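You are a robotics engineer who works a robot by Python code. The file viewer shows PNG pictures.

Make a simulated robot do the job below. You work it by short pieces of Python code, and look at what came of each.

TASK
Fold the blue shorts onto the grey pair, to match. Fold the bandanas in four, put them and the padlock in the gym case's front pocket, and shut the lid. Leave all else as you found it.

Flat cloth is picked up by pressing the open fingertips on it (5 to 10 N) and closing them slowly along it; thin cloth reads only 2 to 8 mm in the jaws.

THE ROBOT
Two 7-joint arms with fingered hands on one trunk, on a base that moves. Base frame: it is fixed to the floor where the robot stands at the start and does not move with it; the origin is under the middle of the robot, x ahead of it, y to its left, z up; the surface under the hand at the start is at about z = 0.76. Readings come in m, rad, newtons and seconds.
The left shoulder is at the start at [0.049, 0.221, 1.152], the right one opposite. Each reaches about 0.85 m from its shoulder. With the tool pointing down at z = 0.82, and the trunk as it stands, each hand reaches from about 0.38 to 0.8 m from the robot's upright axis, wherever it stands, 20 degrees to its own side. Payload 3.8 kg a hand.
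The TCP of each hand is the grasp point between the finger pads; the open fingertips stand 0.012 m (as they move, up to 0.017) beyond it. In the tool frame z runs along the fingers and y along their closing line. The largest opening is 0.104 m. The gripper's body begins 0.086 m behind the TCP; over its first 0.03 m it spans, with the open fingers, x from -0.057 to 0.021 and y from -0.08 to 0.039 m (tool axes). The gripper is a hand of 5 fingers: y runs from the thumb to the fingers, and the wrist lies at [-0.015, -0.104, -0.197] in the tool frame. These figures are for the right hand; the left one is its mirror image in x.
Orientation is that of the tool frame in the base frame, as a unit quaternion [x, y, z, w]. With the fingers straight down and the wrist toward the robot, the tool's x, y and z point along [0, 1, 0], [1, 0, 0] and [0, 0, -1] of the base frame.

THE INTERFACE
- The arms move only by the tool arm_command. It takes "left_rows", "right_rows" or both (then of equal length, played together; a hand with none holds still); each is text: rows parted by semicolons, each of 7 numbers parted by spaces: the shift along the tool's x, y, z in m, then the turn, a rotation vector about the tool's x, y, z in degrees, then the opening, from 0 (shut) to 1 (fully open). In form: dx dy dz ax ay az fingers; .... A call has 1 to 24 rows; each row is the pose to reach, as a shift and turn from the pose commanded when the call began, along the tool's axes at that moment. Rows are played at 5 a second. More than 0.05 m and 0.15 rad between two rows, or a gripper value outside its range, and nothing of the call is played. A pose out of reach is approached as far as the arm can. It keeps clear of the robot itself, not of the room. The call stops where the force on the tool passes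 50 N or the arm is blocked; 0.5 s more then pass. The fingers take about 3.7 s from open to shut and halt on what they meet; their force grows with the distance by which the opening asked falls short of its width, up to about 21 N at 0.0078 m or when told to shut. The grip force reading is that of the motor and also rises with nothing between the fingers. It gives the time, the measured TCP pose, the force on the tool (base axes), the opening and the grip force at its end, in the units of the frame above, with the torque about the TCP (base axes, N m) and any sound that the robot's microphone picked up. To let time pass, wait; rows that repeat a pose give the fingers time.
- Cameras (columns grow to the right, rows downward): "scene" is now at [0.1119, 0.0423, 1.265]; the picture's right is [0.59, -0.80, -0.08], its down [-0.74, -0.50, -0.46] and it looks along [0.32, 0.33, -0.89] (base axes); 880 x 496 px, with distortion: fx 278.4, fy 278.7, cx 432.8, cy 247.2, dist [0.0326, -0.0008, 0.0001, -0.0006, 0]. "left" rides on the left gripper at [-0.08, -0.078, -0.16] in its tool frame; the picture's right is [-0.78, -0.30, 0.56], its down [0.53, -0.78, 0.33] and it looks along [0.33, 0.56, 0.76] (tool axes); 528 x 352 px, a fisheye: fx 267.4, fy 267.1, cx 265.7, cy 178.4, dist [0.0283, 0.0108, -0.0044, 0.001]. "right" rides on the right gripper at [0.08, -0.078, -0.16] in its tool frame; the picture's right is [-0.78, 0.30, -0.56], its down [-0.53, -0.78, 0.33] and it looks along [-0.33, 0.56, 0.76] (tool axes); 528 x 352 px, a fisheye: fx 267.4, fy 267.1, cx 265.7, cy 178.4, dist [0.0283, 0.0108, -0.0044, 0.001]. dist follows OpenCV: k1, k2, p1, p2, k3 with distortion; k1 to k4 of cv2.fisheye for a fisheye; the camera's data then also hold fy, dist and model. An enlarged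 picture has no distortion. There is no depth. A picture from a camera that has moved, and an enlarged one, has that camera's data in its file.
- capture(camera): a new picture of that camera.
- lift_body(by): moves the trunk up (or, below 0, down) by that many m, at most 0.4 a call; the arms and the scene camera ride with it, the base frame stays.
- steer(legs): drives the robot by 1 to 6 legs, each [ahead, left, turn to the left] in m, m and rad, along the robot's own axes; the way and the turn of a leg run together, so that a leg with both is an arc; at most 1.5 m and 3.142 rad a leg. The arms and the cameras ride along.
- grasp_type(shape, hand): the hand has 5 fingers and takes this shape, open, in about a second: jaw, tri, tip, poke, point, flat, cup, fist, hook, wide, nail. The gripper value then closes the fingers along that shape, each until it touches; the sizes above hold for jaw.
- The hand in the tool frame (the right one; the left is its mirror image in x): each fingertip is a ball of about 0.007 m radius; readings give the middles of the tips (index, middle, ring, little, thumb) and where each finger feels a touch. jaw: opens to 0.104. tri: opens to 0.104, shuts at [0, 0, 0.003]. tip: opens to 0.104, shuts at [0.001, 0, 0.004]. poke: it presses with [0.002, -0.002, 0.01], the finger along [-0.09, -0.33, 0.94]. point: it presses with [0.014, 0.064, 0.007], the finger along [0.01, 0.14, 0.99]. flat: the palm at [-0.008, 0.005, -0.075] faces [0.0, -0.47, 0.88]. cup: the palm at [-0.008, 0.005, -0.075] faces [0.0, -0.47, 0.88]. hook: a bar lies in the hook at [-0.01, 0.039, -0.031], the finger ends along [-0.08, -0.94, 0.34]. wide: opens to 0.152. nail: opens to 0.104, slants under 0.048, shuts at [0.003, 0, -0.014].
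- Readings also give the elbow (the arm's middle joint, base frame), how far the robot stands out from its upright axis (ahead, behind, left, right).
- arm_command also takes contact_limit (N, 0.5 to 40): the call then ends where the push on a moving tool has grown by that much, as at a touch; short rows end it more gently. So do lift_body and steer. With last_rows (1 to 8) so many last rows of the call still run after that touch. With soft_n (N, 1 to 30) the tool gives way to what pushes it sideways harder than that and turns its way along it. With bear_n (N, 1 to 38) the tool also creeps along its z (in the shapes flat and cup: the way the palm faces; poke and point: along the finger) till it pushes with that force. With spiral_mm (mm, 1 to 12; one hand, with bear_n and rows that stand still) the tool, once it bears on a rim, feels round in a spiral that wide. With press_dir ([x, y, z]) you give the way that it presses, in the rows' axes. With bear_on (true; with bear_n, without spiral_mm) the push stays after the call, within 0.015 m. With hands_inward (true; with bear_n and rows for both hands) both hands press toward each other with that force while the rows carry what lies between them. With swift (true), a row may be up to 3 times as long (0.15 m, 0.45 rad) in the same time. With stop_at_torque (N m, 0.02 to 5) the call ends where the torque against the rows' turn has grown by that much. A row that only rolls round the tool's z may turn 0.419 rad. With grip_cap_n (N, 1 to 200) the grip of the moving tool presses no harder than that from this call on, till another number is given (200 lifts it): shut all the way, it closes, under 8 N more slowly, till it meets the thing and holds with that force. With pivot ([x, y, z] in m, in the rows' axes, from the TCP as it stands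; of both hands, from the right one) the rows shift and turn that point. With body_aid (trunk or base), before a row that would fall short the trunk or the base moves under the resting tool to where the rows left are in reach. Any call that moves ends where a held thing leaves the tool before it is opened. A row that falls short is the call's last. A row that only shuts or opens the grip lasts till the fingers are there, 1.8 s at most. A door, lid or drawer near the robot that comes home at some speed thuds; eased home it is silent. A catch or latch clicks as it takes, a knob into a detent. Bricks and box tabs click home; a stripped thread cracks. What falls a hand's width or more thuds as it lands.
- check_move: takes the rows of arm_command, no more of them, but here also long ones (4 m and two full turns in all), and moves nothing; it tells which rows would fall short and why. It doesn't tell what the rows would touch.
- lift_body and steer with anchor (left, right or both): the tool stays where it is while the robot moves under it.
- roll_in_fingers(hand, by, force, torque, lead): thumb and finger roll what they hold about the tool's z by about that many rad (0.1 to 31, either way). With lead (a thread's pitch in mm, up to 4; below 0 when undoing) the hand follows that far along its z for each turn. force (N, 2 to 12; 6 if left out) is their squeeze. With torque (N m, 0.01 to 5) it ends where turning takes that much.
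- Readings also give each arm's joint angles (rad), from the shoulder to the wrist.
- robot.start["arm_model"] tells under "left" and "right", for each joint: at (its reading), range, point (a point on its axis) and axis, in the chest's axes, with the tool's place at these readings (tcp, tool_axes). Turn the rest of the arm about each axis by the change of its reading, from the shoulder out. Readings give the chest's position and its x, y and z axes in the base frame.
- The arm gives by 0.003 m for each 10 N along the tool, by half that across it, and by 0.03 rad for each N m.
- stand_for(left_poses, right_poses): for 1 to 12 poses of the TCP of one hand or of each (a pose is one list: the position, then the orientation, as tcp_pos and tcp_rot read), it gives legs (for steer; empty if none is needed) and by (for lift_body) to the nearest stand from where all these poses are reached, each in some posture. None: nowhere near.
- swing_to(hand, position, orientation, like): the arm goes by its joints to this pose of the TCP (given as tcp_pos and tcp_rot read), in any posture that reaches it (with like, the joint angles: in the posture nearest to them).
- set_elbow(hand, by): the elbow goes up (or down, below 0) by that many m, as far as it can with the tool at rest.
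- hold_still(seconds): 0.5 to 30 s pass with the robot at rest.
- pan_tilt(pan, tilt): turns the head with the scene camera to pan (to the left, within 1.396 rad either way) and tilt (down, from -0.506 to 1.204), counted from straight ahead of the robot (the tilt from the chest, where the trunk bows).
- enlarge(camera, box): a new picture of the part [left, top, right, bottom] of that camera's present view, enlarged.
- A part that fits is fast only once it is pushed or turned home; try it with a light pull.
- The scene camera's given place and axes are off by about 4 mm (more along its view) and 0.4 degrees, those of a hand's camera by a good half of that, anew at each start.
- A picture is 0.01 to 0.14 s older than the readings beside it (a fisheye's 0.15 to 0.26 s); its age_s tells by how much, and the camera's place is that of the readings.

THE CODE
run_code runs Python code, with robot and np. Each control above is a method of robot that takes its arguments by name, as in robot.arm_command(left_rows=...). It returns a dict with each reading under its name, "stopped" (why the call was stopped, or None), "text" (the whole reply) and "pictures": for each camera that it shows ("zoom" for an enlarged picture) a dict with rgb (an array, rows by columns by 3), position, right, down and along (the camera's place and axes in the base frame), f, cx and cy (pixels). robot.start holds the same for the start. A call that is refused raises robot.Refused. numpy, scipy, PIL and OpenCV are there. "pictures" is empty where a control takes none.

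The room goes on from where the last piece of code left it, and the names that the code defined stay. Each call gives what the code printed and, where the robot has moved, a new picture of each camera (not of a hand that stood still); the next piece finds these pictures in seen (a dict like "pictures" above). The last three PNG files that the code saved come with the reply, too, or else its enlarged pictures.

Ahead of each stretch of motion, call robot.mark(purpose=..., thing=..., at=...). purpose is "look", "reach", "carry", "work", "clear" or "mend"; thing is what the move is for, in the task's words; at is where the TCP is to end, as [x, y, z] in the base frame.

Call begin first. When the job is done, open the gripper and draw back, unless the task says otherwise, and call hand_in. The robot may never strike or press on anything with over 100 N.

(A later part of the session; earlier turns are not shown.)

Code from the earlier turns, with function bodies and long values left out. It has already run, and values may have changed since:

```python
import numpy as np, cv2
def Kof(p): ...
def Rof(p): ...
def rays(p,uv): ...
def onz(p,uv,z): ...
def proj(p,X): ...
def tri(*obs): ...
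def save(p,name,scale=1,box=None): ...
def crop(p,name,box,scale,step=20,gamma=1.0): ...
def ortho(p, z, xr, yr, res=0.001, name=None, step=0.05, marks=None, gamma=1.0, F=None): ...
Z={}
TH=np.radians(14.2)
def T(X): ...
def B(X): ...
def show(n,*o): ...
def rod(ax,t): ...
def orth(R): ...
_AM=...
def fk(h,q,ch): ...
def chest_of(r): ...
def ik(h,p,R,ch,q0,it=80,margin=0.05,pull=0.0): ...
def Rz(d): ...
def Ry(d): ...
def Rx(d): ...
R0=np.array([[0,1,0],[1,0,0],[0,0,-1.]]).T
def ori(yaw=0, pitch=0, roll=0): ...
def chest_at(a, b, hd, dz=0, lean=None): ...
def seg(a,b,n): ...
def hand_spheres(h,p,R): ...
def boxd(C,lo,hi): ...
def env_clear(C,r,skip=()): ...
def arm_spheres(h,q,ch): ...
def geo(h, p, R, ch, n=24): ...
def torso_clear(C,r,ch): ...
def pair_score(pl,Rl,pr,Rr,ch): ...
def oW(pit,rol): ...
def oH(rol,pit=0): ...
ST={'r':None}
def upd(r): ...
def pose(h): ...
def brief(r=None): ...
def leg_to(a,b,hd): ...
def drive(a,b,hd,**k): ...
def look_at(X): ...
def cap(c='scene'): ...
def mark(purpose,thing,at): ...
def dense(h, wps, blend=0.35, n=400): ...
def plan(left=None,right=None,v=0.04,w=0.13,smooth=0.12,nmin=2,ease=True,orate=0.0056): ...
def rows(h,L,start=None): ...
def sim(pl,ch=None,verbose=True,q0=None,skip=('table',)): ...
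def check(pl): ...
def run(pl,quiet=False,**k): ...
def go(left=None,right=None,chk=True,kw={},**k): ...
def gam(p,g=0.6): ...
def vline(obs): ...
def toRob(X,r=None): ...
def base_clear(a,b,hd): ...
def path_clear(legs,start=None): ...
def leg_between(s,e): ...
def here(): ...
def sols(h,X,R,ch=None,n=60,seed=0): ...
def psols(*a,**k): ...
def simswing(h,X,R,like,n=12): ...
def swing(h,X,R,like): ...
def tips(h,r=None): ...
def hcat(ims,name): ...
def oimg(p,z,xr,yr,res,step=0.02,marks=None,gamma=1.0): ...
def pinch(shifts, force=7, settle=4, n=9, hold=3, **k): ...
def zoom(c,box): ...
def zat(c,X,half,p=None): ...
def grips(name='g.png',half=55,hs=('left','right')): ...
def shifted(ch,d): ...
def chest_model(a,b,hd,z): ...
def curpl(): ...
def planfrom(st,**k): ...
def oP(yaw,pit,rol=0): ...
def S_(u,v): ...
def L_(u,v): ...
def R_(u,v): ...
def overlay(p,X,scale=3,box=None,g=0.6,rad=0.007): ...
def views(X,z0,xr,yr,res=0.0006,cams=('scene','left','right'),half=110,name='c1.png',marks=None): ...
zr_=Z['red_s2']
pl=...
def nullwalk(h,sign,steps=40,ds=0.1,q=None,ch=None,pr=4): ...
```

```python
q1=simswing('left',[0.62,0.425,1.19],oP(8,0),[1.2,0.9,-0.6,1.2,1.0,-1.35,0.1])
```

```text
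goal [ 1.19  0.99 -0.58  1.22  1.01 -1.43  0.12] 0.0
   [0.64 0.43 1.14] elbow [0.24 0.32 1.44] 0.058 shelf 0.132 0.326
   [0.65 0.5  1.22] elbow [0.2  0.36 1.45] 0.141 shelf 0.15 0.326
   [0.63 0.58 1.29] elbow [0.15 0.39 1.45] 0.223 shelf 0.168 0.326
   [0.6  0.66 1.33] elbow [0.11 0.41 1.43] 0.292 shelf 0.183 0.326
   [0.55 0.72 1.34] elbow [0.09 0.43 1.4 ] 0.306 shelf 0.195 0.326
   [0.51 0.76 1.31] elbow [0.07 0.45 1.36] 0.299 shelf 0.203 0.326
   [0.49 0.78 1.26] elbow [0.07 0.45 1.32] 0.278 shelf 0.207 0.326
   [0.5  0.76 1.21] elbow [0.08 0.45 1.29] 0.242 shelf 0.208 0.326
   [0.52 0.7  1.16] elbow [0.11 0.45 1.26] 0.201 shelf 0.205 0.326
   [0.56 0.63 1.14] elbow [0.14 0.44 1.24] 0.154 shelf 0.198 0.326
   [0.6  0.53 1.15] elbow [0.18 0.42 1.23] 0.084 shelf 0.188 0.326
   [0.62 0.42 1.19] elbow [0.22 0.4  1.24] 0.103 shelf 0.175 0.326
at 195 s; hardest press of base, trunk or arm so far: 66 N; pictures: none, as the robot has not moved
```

```python
mark('mend','left arm out of its joint limits',[0.62,0.425,1.2])
pl=plan(left=[([0.61,0.425,1.195],oP(8,0),0.032)]); sim(pl)
if check(pl):
    run(pl,quiet=True)
    try: r=swing('left',[0.625,0.425,1.195],oP(8,0),q1)
    except robot.Refused as e: print('refused',e)
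```

```text
3 rows {'left env': (0.07, 'shelf', 0.0), 'left err': (-0.0015, 2.0), 'left torso': (0.137, 0.0), 'arms': (0.326, 0.0)} {'left': array([-0.52,  2.52, -0.08,  1.26, -0.38,  0.6 ,  2.95])}
check: every row is in reach
t 200.5 stopped: None
  left T [0.6249 0.4255 1.1954] z [-0. -0. -1.] y [ 0.99  0.14 -0.  ] F [0.2 0.3 0.1] open 0.0329 grip 0.0 elbow [0.23 0.39 1.25] q [ 1.21  0.96 -0.56  1.18  0.98 -1.44  0.1 ]
  right T [ 0.4605 -0.1598  1.0003] z [ 0.26  0.55 -0.79] y [0.93 0.07 0.36] F [ 0.5 -0.6 -0.6] open 0.0446 grip 0.0 elbow [ 0.11 -0.54  1.18] q [ 0.42  1.19 -0.94  2.26  0.06 -0.49  1.6 ]
  robot T [ 0.034 -0.063] hd -0.4 chest z 1.2907 lean 1.5
  > hardest press of base, trunk or arm so far: 66 N
  > stops so far: 2
at 200 s; hardest press of base, trunk or arm so far: 66 N; pictures: scene, left
```

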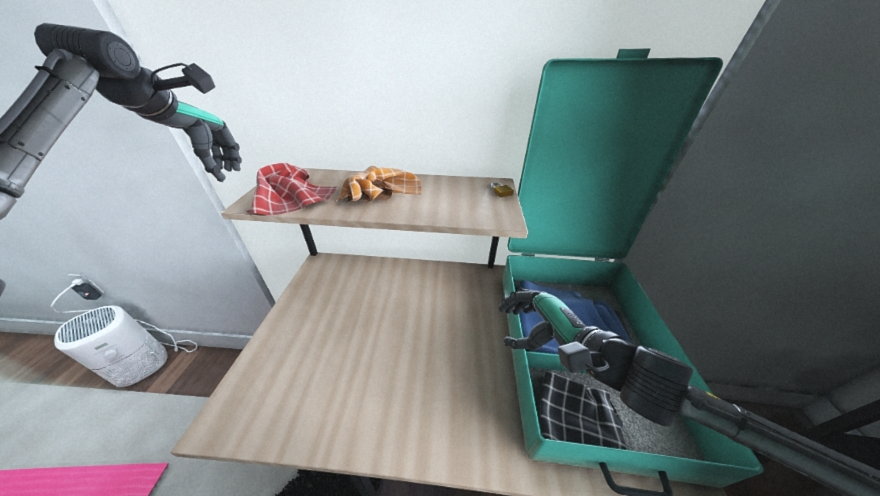

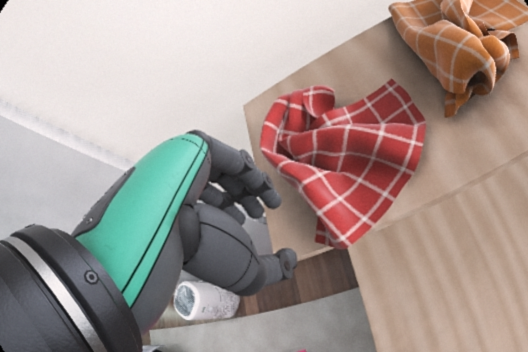

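```python
Z['or_l2']=zat('left',[0.76,0.19,1.11],62)
def simq(pl,**k):
    q=sim(pl,**k)
    for h in pl:
        m=_AM[h]['rng']; mg=np.minimum(q[h]-m[:,0],m[:,1]-q[h])
        if mg.min()<0.25 or q[h][5]>-0.25 or q[h][1]>1.6: print('  POSTURE WARNING',h,q[h].round(2))
    return q
pl=plan(left=[([0.647,0.418,1.14],oP(6,0),0.031)],v=0.02); simq(pl)
if check(pl):
    mark('reach','red bandana, corner',[0.649,0.414,1.106]); r=run(pl)
    hl=zat('left',[0.65,0.42,1.095],60)
    hcat([gam(hl,0.8),oimg(cap('left'),1.092,(0.58,0.74),(0.33,0.49),0.0003,marks=tips('left'),gamma=0.8),gam(Z['or_l2'],0.8)],'c2.png')
```

```text
5 rows {'left env': (0.053, 'shelf', 4.0), 'left err': (-0.0, 0.0), 'left torso': (0.167, 4.0), 'arms': (0.326, 0.0)} {'left': array([ 1.14,  0.91, -0.58,  1.12,  0.98, -1.32,  0.06])}
check: every row is in reach
t 201.9 stopped: None
  left T [0.6473 0.418  1.1392] z [ 0.  0. -1.] y [0.99 0.11 0.  ] F [ 0.2  0.5 -0.1] open 0.0327 grip 0.0 elbow [0.23 0.38 1.23] q [ 1.13  0.91 -0.57  1.12  0.97 -1.31  0.06]
  right T [ 0.4605 -0.1601  1.0003] z [ 0.26  0.55 -0.79] y [0.93 0.07 0.36] F [ 0.6 -0.6 -0.6] open 0.0446 grip 0.0 elbow [ 0.11 -0.54  1.18] q [ 0.42  1.19 -0.94  2.26  0.06 -0.49  1.6 ]
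  robot T [ 0.034 -0.063] hd -0.4 chest z 1.2907 lean 1.5
  > left joints allow a turn about the tool's z of: [0.698, -1.571]
  > hardest press of base, trunk or arm so far: 66 N
  > stops so far: 2
at 202 s; hardest press of base, trunk or arm so far: 66 N; pictures: scene, left, c2.png
```

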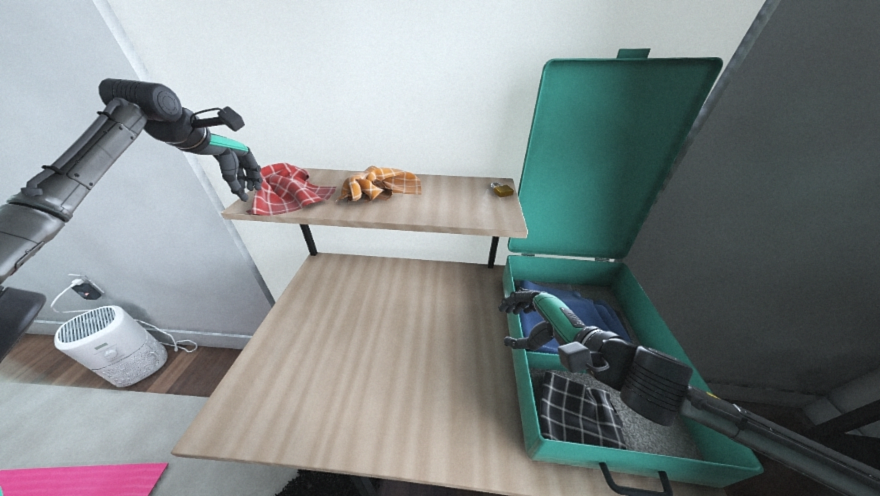

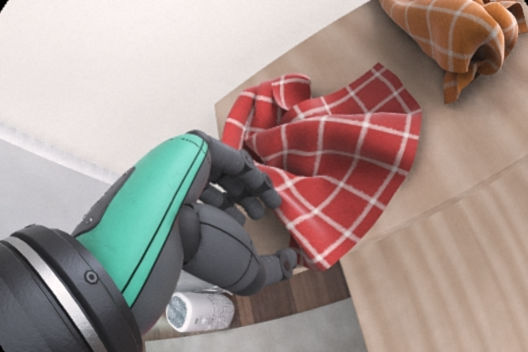

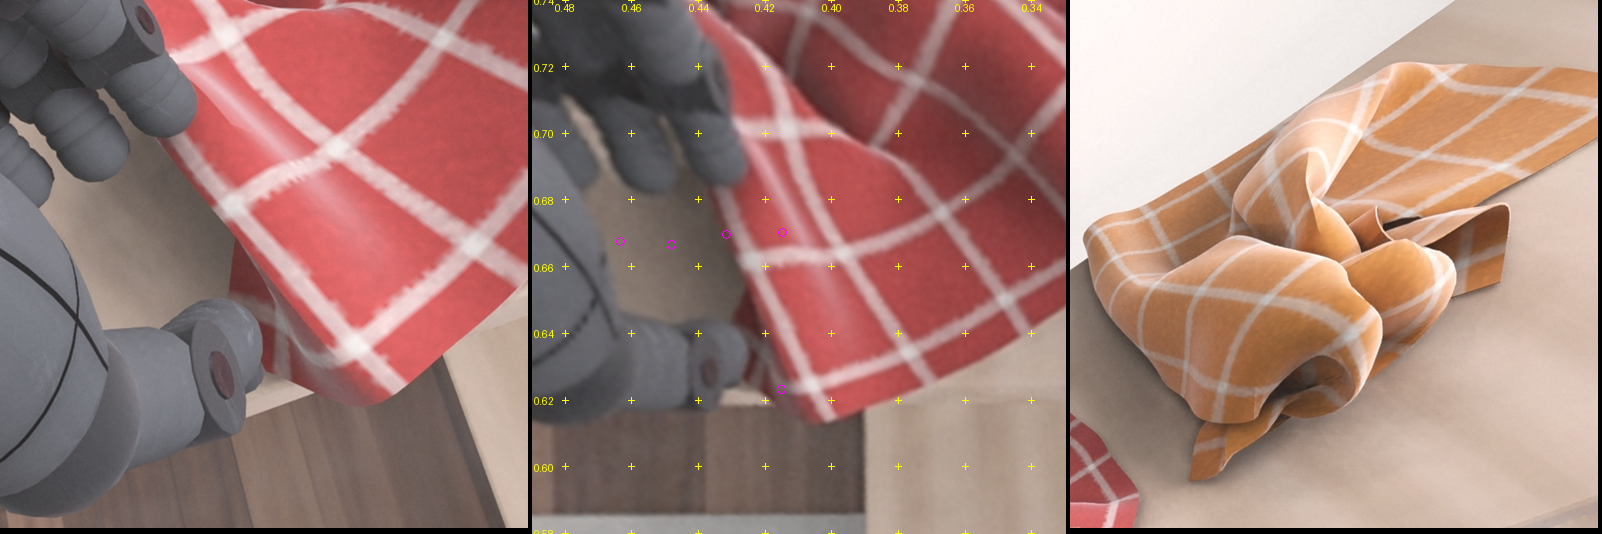

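```python
pl=plan(left=[([0.638,0.419,1.125],oP(6,0),0.031),([0.638,0.419,1.106],oP(6,0),0.031)],v=0.011)
if check(pl):
    r=run(pl,quiet=True)
    mark('work','pinch the red bandana',[0.638,0.419,1.104])
    r=pinch({'left':[0.003,0,0]},force=6,settle=4,n=7,hold=3)
    grips(half=60,hs=('left',))
```

```text
check: every row is in reach
t 206.8 stopped: None
  left T [0.641  0.4187 1.1046] z [ 0. -0. -1.] y [0.99 0.1  0.  ] F [1.2 1.8 6.3] open 0.0037 grip 21.4 elbow [0.22 0.39 1.21] q [ 1.03  0.94 -0.56  1.17  0.99 -1.25  0.07]
  right T [ 0.4601 -0.1599  1.0005] z [ 0.26  0.55 -0.79] y [0.93 0.07 0.36] F [ 0.5 -0.5 -0.7] open 0.0446 grip 0.1 elbow [ 0.11 -0.54  1.18] q [ 0.42  1.19 -0.94  2.26  0.06 -0.49  1.6 ]
  robot T [ 0.034 -0.063] hd -0.4 chest z 1.2907 lean 1.4
  > left joints allow a turn about the tool's z of: [0.698, -1.571]
  > hardest press of base, trunk or arm so far: 66 N
  > stops so far: 2
at 207 s; hardest press of base, trunk or arm so far: 66 N; pictures: scene, left, g.png
```

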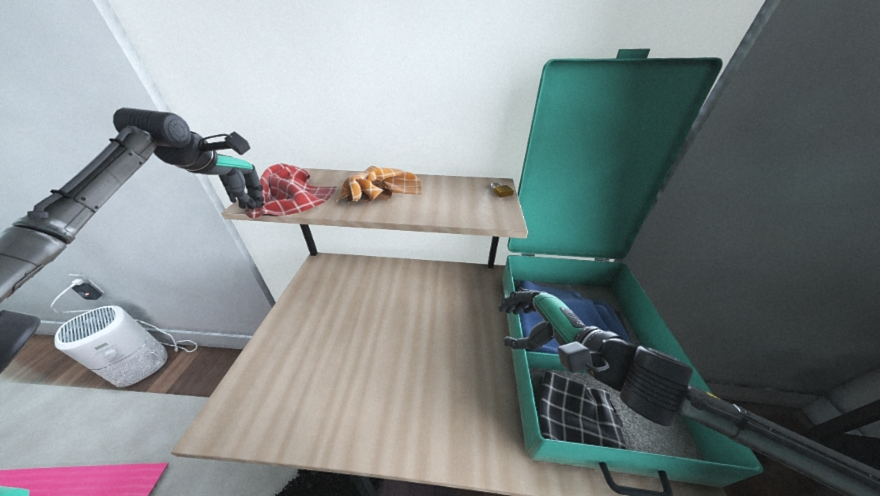

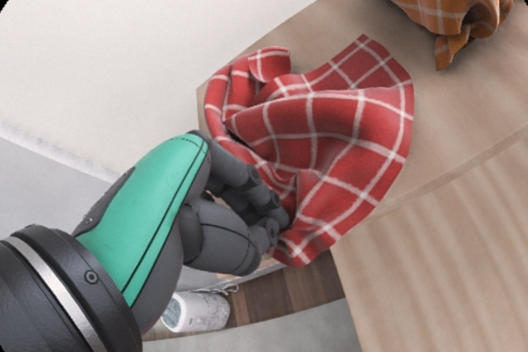

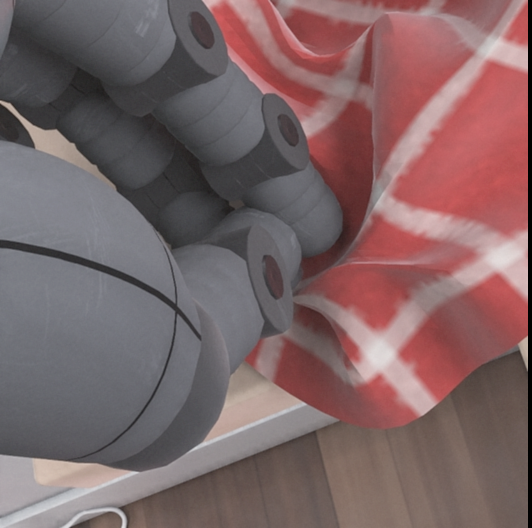

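```python
pl=plan(left=[([0.63,0.42,1.18],oP(6,5),0),([0.47,0.42,1.24],oP(5,12),0),([0.47,0.30,1.23],oP(0,12),0),([0.52,0.14,1.22],oP(-5,15),0)],v=[0.022,0.035,0.03,0.025]); simq(pl)
if check(pl):
    mark('carry','red bandana',[0.52,0.14,1.22]); r=run(pl)
    r=upd(robot.hold_still(seconds=1.5))
```

```text
22 rows {'left env': (0.02, 'shelf', 0.0), 'left err': (-0.0002, 6.0), 'left torso': (0.163, 21.0), 'arms': (0.281, 21.0)} {'left': array([-0.28,  2.26,  0.48,  2.21,  1.24, -0.74,  1.26])}
  POSTURE WARNING left [-0.28  2.26  0.48  2.21  1.24 -0.74  1.26]
check: every row is in reach
t 208.1 stopped: stopped in row 4 (left hand): the held thing left the tool; the commanded pose is now the measured one
  left T [0.632  0.4195 1.152 ] z [ 0.05 -0.   -1.  ] y [0.99 0.1  0.05] F [0.1 0.7 0.1] open 0.0 grip 21.1 elbow [0.21 0.4  1.22] q [ 1.04  0.99 -0.51  1.25  1.01 -1.3   0.1 ]
  right T [ 0.4602 -0.1601  1.0006] z [ 0.26  0.55 -0.79] y [0.93 0.07 0.36] F [ 0.4 -0.3 -0.4] open 0.0446 grip 0.0 elbow [ 0.11 -0.54  1.18] q [ 0.42  1.19 -0.94  2.26  0.06 -0.49  1.6 ]
  robot T [ 0.034 -0.063] hd -0.4 chest z 1.2907 lean 1.4
  > left joints allow a turn about the tool's z of: [0.873, -1.745]
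  > hardest press of base, trunk or arm so far: 66 N
  > stops so far: 2
  > stopped in row 4 (left hand): the held thing left the tool; the commanded pose is now the measured one
at 210 s; hardest press of base, trunk or arm so far: 66 N; pictures: scene, left
```

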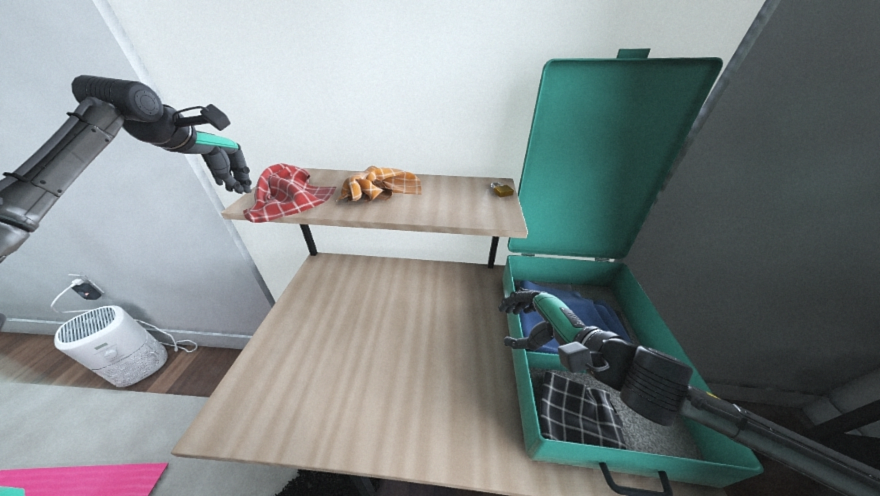

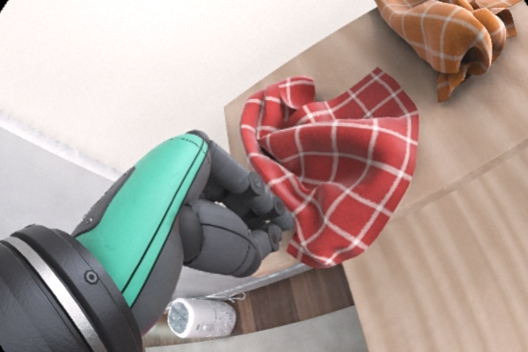

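```python
hl=zat('left',[0.645,0.41,1.095],55); zs=zat('scene',[0.65,0.40,1.10],45)
hcat([gam(hl,0.8),oimg(cap('left'),1.092,(0.58,0.74),(0.33,0.49),0.0003,marks=tips('left'),gamma=0.8)],'c2.png'); save(gam(zs,0.8),'c1.png',1.3)
print(ST['r']['left_fingertips'])
```

```text
[[-0.0082, 0.0026, 0.0042], [0.0115, 0.0038, 0.0056], [0.0281, 0.0027, 0.0017], [0.0427, 0.0047, -0.0118], [0.0024, -0.0023, 0.0002]]
at 210 s; hardest press of base, trunk or arm so far: 66 N; pictures: c2.png, c1.png
```

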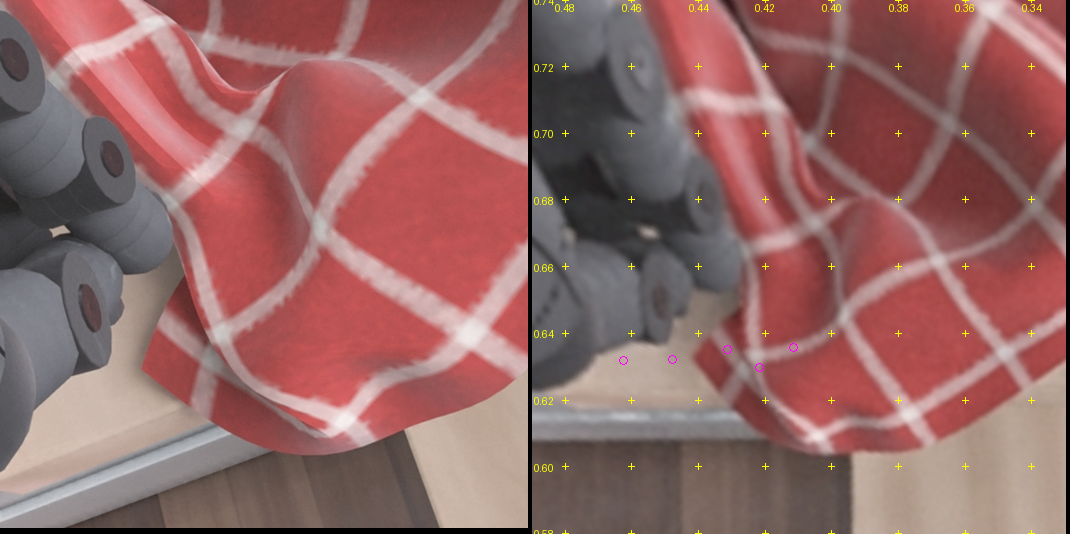

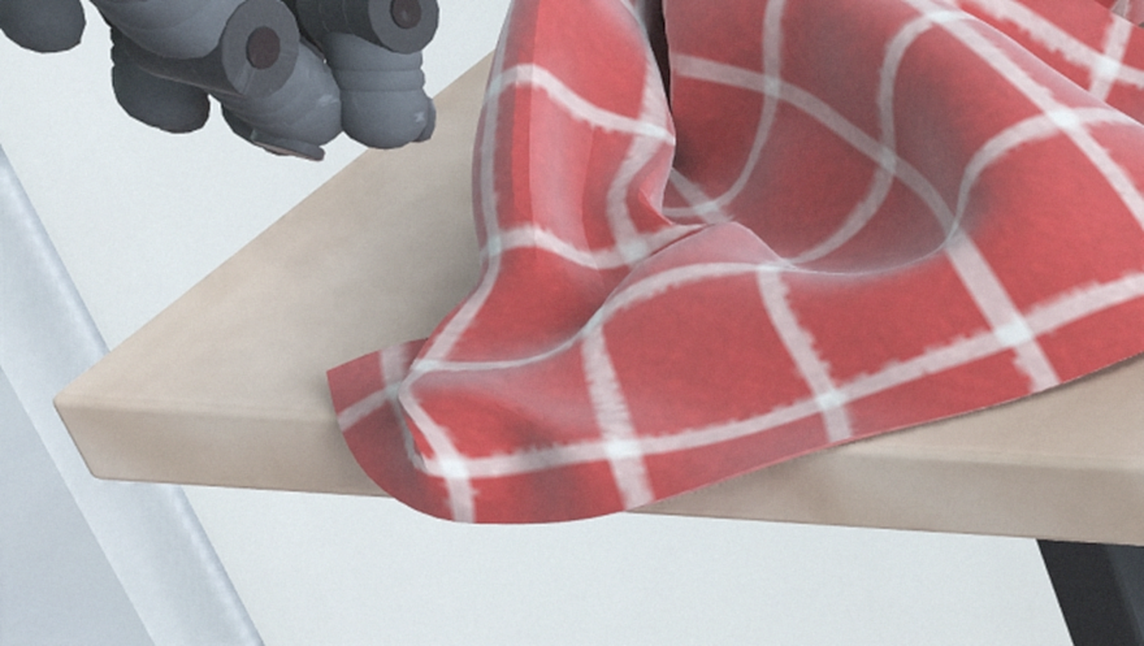

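```python
def ok(pl,**k):
    q=sim(pl,**k); good=True
    for h in pl:
        m=_AM[h]['rng']; mg=np.minimum(q[h]-m[:,0],m[:,1]-q[h])
        if mg[[0,1,2,4,6]].min()<0.2 or q[h][5]>-0.2 or q[h][1]>1.65: print('  POSTURE WARNING',h,q[h].round(2)); good=False
    return good and check(pl)
pl=plan(left=[([0.634,0.417,1.135],oP(6,0),0.05),([0.634,0.417,1.106],oP(6,0),0.05)],v=0.011)
if ok(pl):
    mark('mend','red bandana, corner again',[0.634,0.417,1.106])
    r=run(pl,quiet=True)
    r=pinch({'left':[0.004,0,0]},force=7,settle=4,n=10,hold=3)
    print(r['left_fingertips'])
    hcat([gam(zat('left',T(pose('left')[0]),60),0.8),gam(zat('scene',T(pose('left')[0]),40),0.8)],'c2.png')
```

```text
14 rows {'left env': (0.019, 'shelf', 13.0), 'left err': (-0.0001, 10.0), 'left torso': (0.172, 7.0), 'arms': (0.326, 0.0)} {'left': array([ 1.  ,  0.96, -0.54,  1.21,  0.99, -1.26,  0.09])}
check: every row is in reach
t 217.0 stopped: None
  left T [0.6385 0.4166 1.106 ] z [ 0.01  0.   -1.  ] y [0.99 0.1  0.01] F [0.6 0.2 7.3] open 0.0101 grip 21.0 elbow [0.22 0.39 1.21] q [ 1.    0.94 -0.54  1.19  0.98 -1.25  0.08]
  right T [ 0.46   -0.1605  1.0003] z [ 0.26  0.55 -0.79] y [0.93 0.07 0.36] F [ 0.4 -0.4 -0.4] open 0.0446 grip 0.0 elbow [ 0.11 -0.54  1.18] q [ 0.42  1.19 -0.94  2.26  0.06 -0.49  1.6 ]
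  robot T [ 0.034 -0.063] hd -0.4 chest z 1.2906 lean 1.4
  > left joints allow a turn about the tool's z of: [0.698, -1.745]
  > hardest press of base, trunk or arm so far: 66 N
  > stops so far: 2
[[-0.0049, 0.0131, 0.0044], [0.0115, 0.0124, 0.0038], [0.028, 0.0075, 0.001], [0.0415, 0.0105, -0.0128], [-0.0031, -0.003, 0.0002]]
at 217 s; hardest press of base, trunk or arm so far: 66 N; pictures: scene, left, c2.png
```

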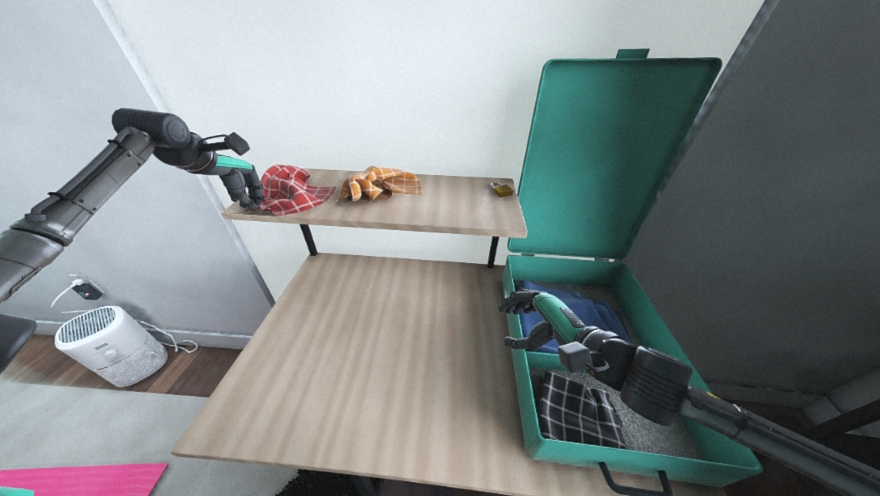

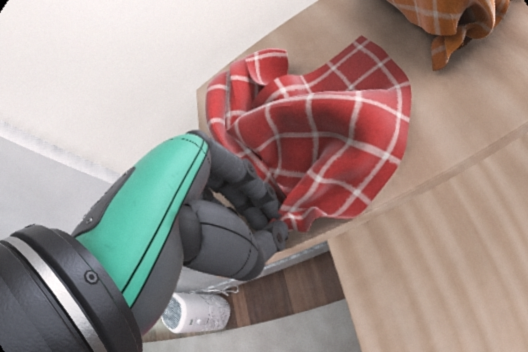

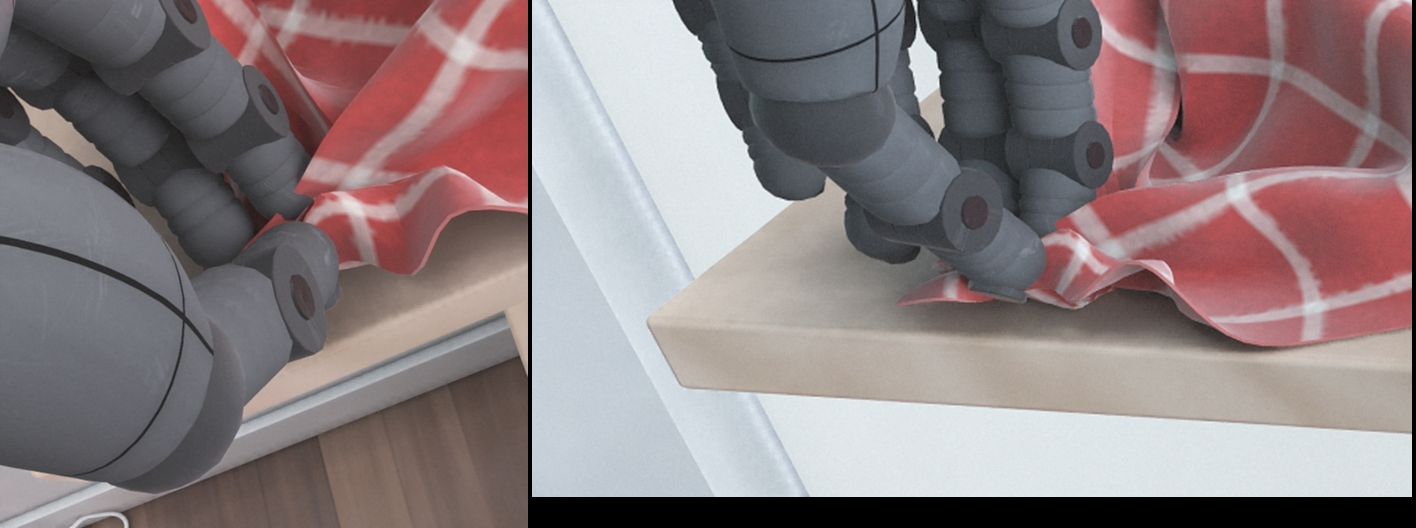

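```python
for nm,w in {'a':[([0.63,0.42,1.17],oP(6,5),0),([0.52,0.40,1.2],oP(0,5),0),([0.49,0.28,1.2],oP(-5,5),0),([0.52,0.14,1.21],oP(-5,10),0)],
 'b':[([0.63,0.42,1.17],oP(6,0),0),([0.52,0.39,1.2],oP(0,0),0),([0.50,0.27,1.2],oP(-5,0),0),([0.52,0.13,1.21],oP(-5,5),0)],
 'c':[([0.63,0.42,1.17],oP(6,0),0),([0.50,0.39,1.2],oP(10,-5),0),([0.48,0.27,1.2],oP(10,-5),0),([0.52,0.13,1.21],oP(0,5),0)]}.items():
    pl=plan(left=w,v=[0.02,0.03,0.03,0.025]); print(nm); q=sim(pl); print(T(fk('left',q['left'],chest_of(ST['r']))[2][3]))
```

```text
a
20 rows {'left env': (0.021, 'shelf', 0.0), 'left err': (-0.0002, 8.0), 'left torso': (0.168, 18.0), 'arms': (0.284, 19.0)} {'left': array([ 0.99,  0.92, -0.57,  2.15,  0.87, -1.61,  0.73])}
[0.2209 0.3833 1.2031]
b
20 rows {'left env': (0.021, 'shelf', 0.0), 'left err': (-0.0001, 1.0), 'left torso': (0.162, 18.0), 'arms': (0.286, 19.0)} {'left': array([ 1.08,  0.86, -0.63,  2.08,  0.92, -1.69,  0.73])}
[0.2387 0.3709 1.2097]
c
20 rows {'left env': (0.021, 'shelf', 0.0), 'left err': (-0.0001, 1.0), 'left torso': (0.16, 18.0), 'arms': (0.283, 19.0)} {'left': array([ 1.09,  0.84, -0.65,  2.08,  0.88, -1.74,  0.81])}
[0.2432 0.3669 1.2103]
at 217 s; hardest press of base, trunk or arm so far: 66 N; pictures: none, as the robot has not moved
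```

```python
pl=plan(left=[([0.63,0.42,1.17],oP(6,5),0),([0.51,0.40,1.21],oP(0,5),0),([0.485,0.28,1.21],oP(-5,5),0),([0.51,0.14,1.21],oP(-5,10),0)],v=[0.02,0.03,0.028,0.022])
if ok(pl):
    mark('carry','red bandana',[0.51,0.14,1.21]); r=run(pl)
    r=upd(robot.hold_still(seconds=1.5))
```

```text
21 rows {'left env': (0.021, 'shelf', 0.0), 'left err': (-0.0002, 7.0), 'left torso': (0.17, 19.0), 'arms': (0.282, 20.0)} {'left': array([ 0.98,  0.94, -0.56,  2.19,  0.89, -1.62,  0.74])}
check: every row is in reach
t 221.5 stopped: None
  left T [0.5121 0.1404 1.206 ] z [ 0.16  0.   -0.99] y [ 0.98 -0.08  0.16] F [ 0.   0.5 -0.2] open 0.0055 grip 21.1 elbow [0.22 0.39 1.2 ] q [ 0.99  0.93 -0.57  2.18  0.89 -1.63  0.75]
  right T [ 0.4605 -0.1598  1.0004] z [ 0.26  0.55 -0.79] y [0.93 0.07 0.36] F [ 0.6 -0.4 -0.6] open 0.0446 grip 0.0 elbow [ 0.11 -0.54  1.18] q [ 0.42  1.19 -0.94  2.26  0.06 -0.49  1.6 ]
  robot T [ 0.034 -0.063] hd -0.4 chest z 1.2904 lean 1.5
  > left joints allow a turn about the tool's z of: [3.665, -2.269]
  > hardest press of base, trunk or arm so far: 66 N
  > stops so far: 2
at 223 s; hardest press of base, trunk or arm so far: 66 N; pictures: scene, left
```

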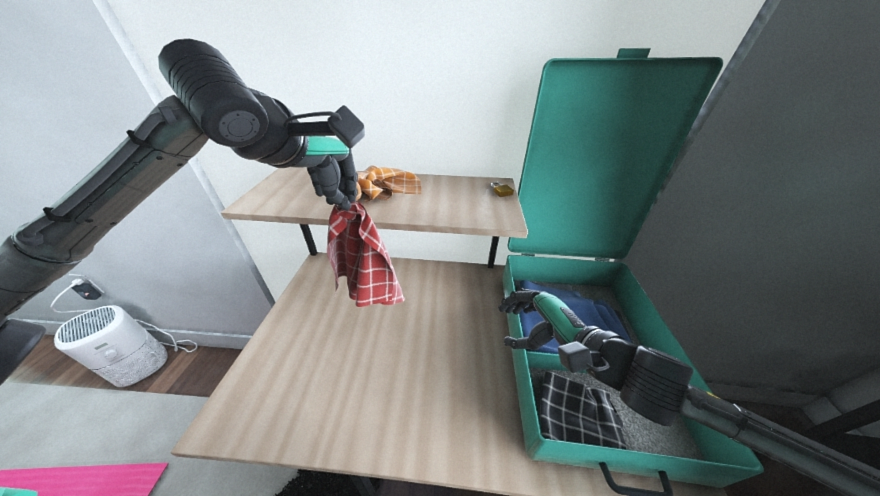

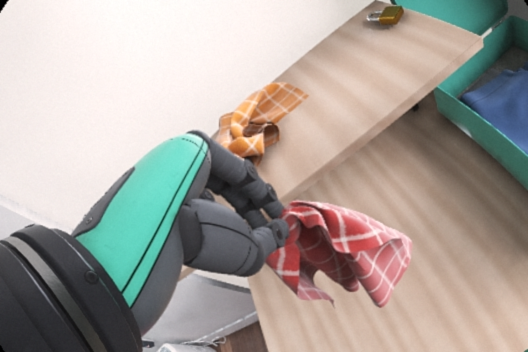

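```python
r=upd(robot.hold_still(seconds=1.0))
zs=zat('scene',[0.51,0.14,1.04],115); zl=zat('left',[0.51,0.14,1.0],95); pR=cap('right'); print(proj(pR,B([0.51,0.14,1.0])),proj(pR,B([0.51,0.14,0.82])))
zr=zat('right',[0.51,0.14,0.98],130)
crop(zs,'c1.png',(220,0,660,497),2.2,step=50,gamma=0.8); crop(zl,'c2.png',(0,0,528,528),1.8,step=50,gamma=0.8); crop(zr,'c3.png',(0,0,528,528),1.8,step=50,gamma=0.8)
```

```text
[ 63.3153 116.2433] [ 89.3567 215.5663]
at 227 s; hardest press of base, trunk or arm so far: 66 N; pictures: scene, c1.png, c2.png, c3.png
```

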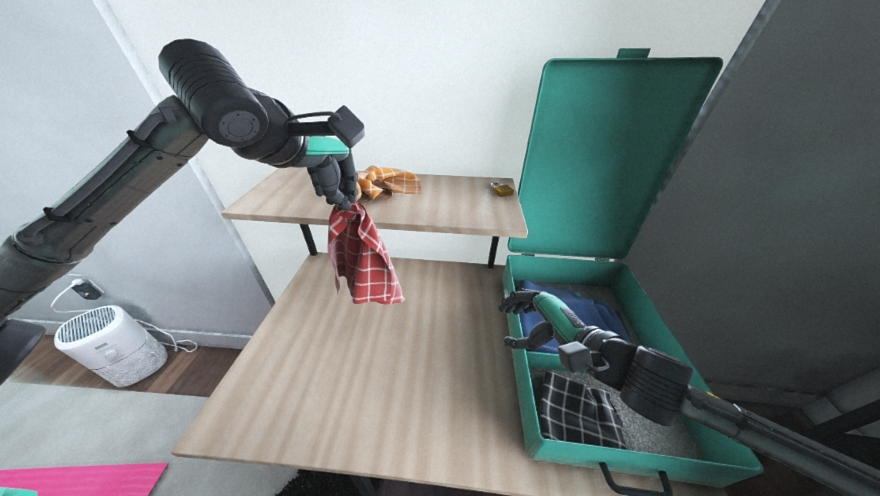

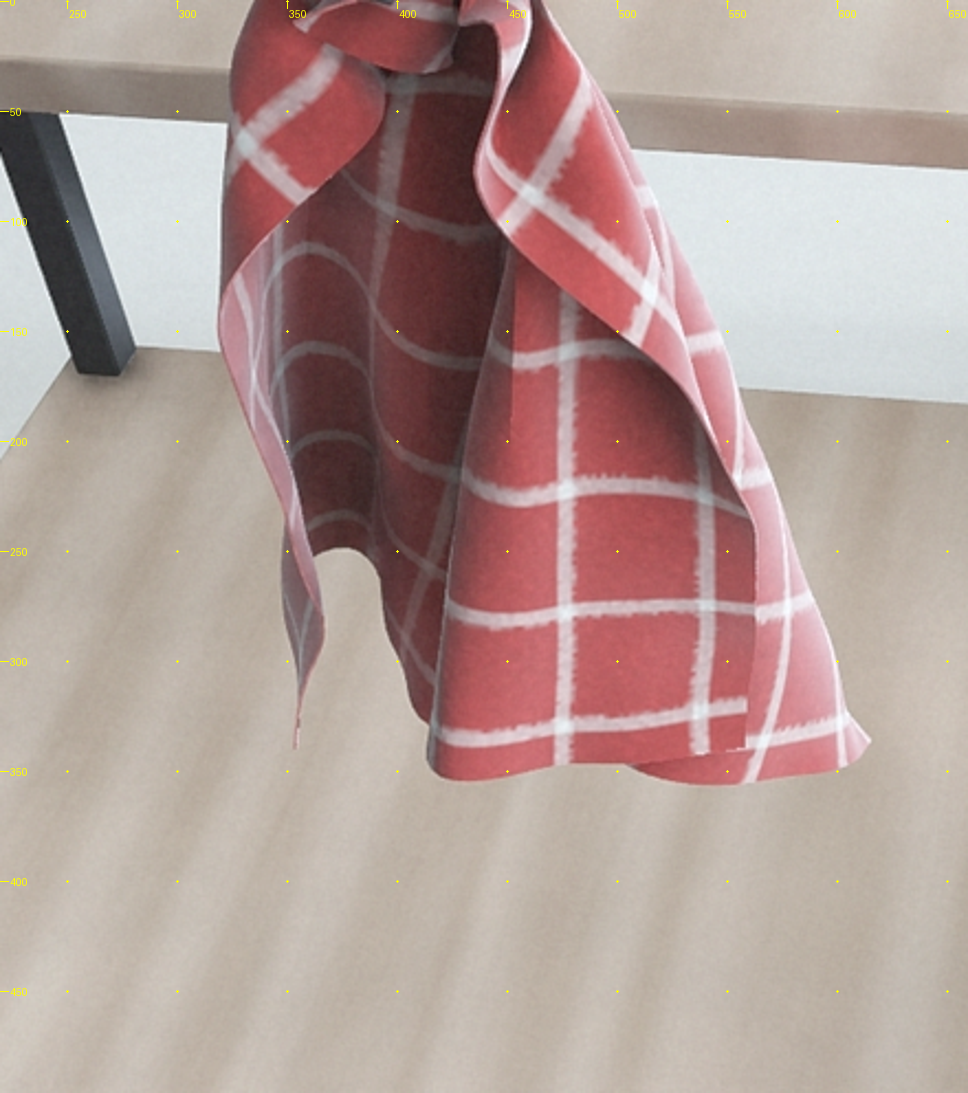

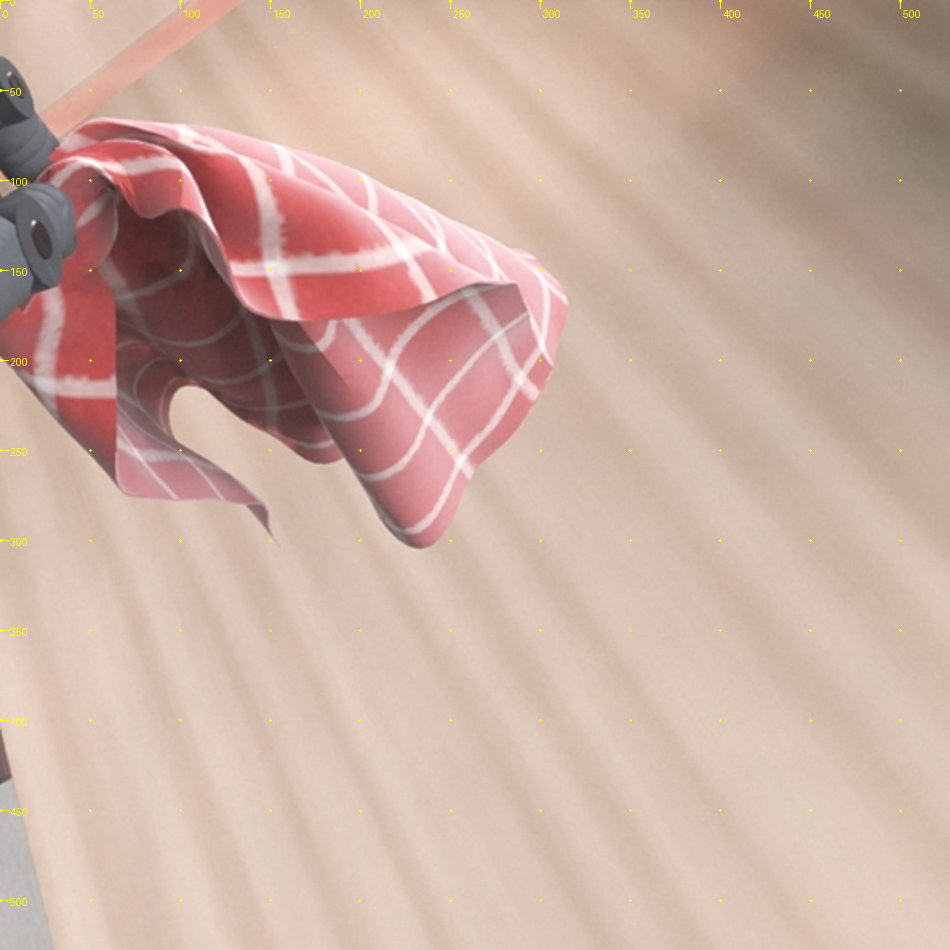

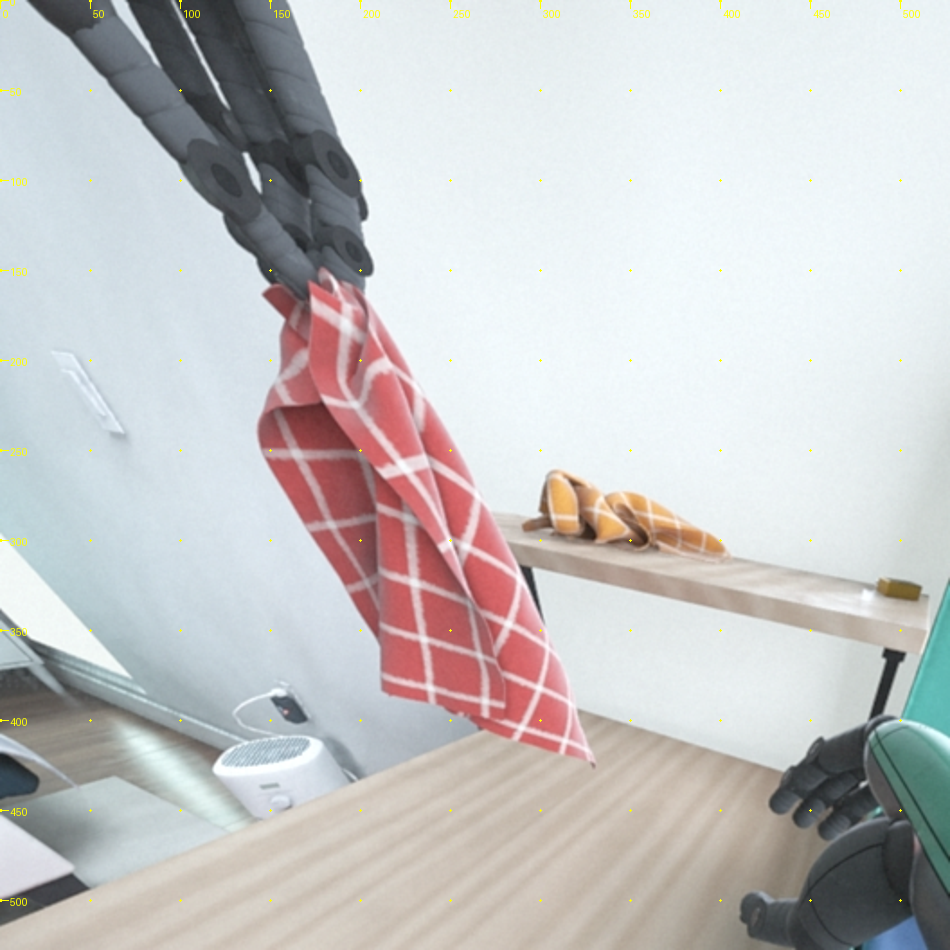

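```python
show('R2 tip',(zs,(558,339)),(zl,(306,203)),(zr,(280,398)))
show('R2 x1',(zs,(538,324)),(zl,(289,212)),(zr,(271,391)))
show('x2 along bottom',(zs,(475,328)),(zl,(257,256)),(zr,(239,383)))
show('x up edge',(zs,(540,276)),(zl,(269,194)),(zr,(268,367)))
show('x up 2',(zs,(476,275)),(zl,(238,232)),(zr,(234,356)))
show('fold bottom',(zs,(419,345)),(zl,(233,303)),(zr,(212,383)))
show('bottom corner',(zs,(615,336)),(zr,(330,426)))
show('body x',(zs,(578,274)),(zr,(299,382)))
show('other corner',(zs,(354,339)),(zl,(154,301)))
print(tips('left')[[0,4]])
```

```text
R2 tip base [0.4678 0.201  0.9866] T [0.5028 0.0801 0.9866] [0.0004, 0.0048, 0.0045]
R2 x1 base [0.464  0.2105 0.9959] T [0.5015 0.0902 0.9959] [0.0022, 0.0057, 0.0038]
x2 along bottom base [0.4425 0.2347 1.005 ] T [0.4865 0.119  1.005 ] [0.0031, 0.0047, 0.0027]
x up edge base [0.469  0.2105 1.0275] T [0.5063 0.089  1.0275] [0.0038, 0.0074, 0.0038]
x up 2 base [0.4485 0.2326 1.039 ] T [0.4919 0.1155 1.039 ] [0.0035, 0.004, 0.0019]
fold bottom base [0.4226 0.2564 1.003 ] T [0.4726 0.1449 1.003 ] [0.0042, 0.0052, 0.003]
bottom corner base [0.5391 0.205  0.9091] T [0.5729 0.0665 0.9091] [0.0003, 0.0003]
body x base [0.5026 0.2041 1.0021] T [0.5373 0.0746 1.0021] [0.0002, 0.0002]
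other corner base [0.4293 0.3071 0.9865] T [0.4915 0.1924 0.9865] [0.0023, 0.0023]
[[0.5253 0.1346 1.2038]
 [0.509  0.1377 1.2055]]
at 227 s; hardest press of base, trunk or arm so far: 66 N; pictures: none, as the robot has not moved
```

```python
def oA(yaw,roll,pit=0): return Rz(np.degrees(TH))@Rz(yaw)@Rx(roll)@Ry(-pit)@R0
pl=plan(right=[([0.495,-0.03,1.03],oA(8,66),0.032),([0.495,0.035,1.02],oA(8,70),0.032)],v=[0.035,0.02])
if ok(pl):
    mark('reach','red bandana, second corner',[0.495,0.035,1.02]); r=run(pl)
    X=[0.5,0.07,1.01]
    zs=zat('scene',X,70); zl=zat('left',X,55); zr=zat('right',X,85); tr=tips('right')
    print(tr)
    crop(zs,'c1.png',(120,0,760,497),1.8,step=50,gamma=0.8); crop(zl,'c2.png',(0,0,528,528),1.8,step=50,gamma=0.8); crop(zr,'c3.png',(0,0,528,528),1.8,step=50,gamma=0.8)
    print(proj(zs,B(tr[[0,1,4]])),proj(zl,B(tr[[0,1,4]])),proj(zr,B(tr[[0,1,4]])))
```

```text
11 rows {'right env': (0.079, 'shelf', 6.0), 'right err': (-0.0001, 0.0), 'right torso': (0.129, 10.0), 'arms': (0.202, 10.0)} {'right': array([ 0.83,  0.66, -1.28,  1.76,  0.92, -0.18,  1.39])}
  POSTURE WARNING right [ 0.83  0.66 -1.28  1.76  0.92 -0.18  1.39]
at 227 s; hardest press of base, trunk or arm so far: 66 N; pictures: none, as the robot has not moved
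```

```python
pl=plan(right=[([0.495,-0.03,1.02],oA(8,48),0.032),([0.495,0.035,1.015],oA(8,52),0.032)],v=[0.035,0.02])
def airviews(X,h='right'):
    global zs,zl,zr
    zs=zat('scene',X,70); zl=zat('left',X,55 if h=='right' else 85); zr=zat('right',X,85 if h=='right' else 55); tr=tips(h); print(tr)
    crop(zs,'c1.png',(120,0,760,497),1.8,step=50,gamma=0.8); crop(zl,'c2.png',(0,0,528,528),1.8,step=50,gamma=0.8); crop(zr,'c3.png',(0,0,528,528),1.8,step=50,gamma=0.8)
    for p in (zs,zl,zr): print(proj(p,B(tr[[0,1,4]])).round(0).tolist())
if ok(pl):
    mark('reach','red bandana, second corner',[0.495,0.035,1.015]); r=run(pl)
    airviews([0.5,0.07,1.01])
```

```text
10 rows {'right env': (0.077, 'shelf', 6.0), 'right err': (-0.0002, 0.0), 'right torso': (0.123, 9.0), 'arms': (0.153, 9.0)} {'right': array([ 0.83,  0.6 , -1.19,  1.84,  0.73, -0.6 ,  1.39])}
check: every row is in reach
t 229.7 stopped: None
  left T [0.5121 0.1407 1.2063] z [ 0.16  0.   -0.99] y [ 0.98 -0.08  0.16] F [ 0.2  0.7 -0.1] open 0.0055 grip 20.9 elbow [0.22 0.39 1.2 ] q [ 0.99  0.93 -0.57  2.17  0.89 -1.63  0.75]
  right T [0.4949 0.0347 1.0152] z [-0.11  0.78 -0.62] y [ 0.99  0.14 -0.  ] F [-0.8 -0.2 -2.1] open 0.0345 grip 0.0 elbow [ 0.24 -0.42  1.12] q [ 0.83  0.6  -1.18  1.84  0.73 -0.61  1.39]
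  robot T [ 0.034 -0.063] hd -0.4 chest z 1.2904 lean 1.5
  > right joints allow a turn about the tool's z of: [2.618, -0.349]
  > hardest press of base, trunk or arm so far: 66 N
  > stops so far: 2
[[0.5167 0.0448 1.0175]
 [0.5183 0.0346 1.0044]
 [0.5209 0.0221 0.9927]
 [0.5258 0.0033 0.9892]
 [0.4712 0.033  1.0143]]
[[526.0, 205.0], [561.0, 231.0], [539.0, 325.0]]
[[249.0, 146.0], [279.0, 138.0], [391.0, 247.0]]
[[376.0, 204.0], [422.0, 233.0], [342.0, 370.0]]
at 230 s; hardest press of base, trunk or arm so far: 66 N; pictures: scene, right, c1.png, c2.png, c3.png
```

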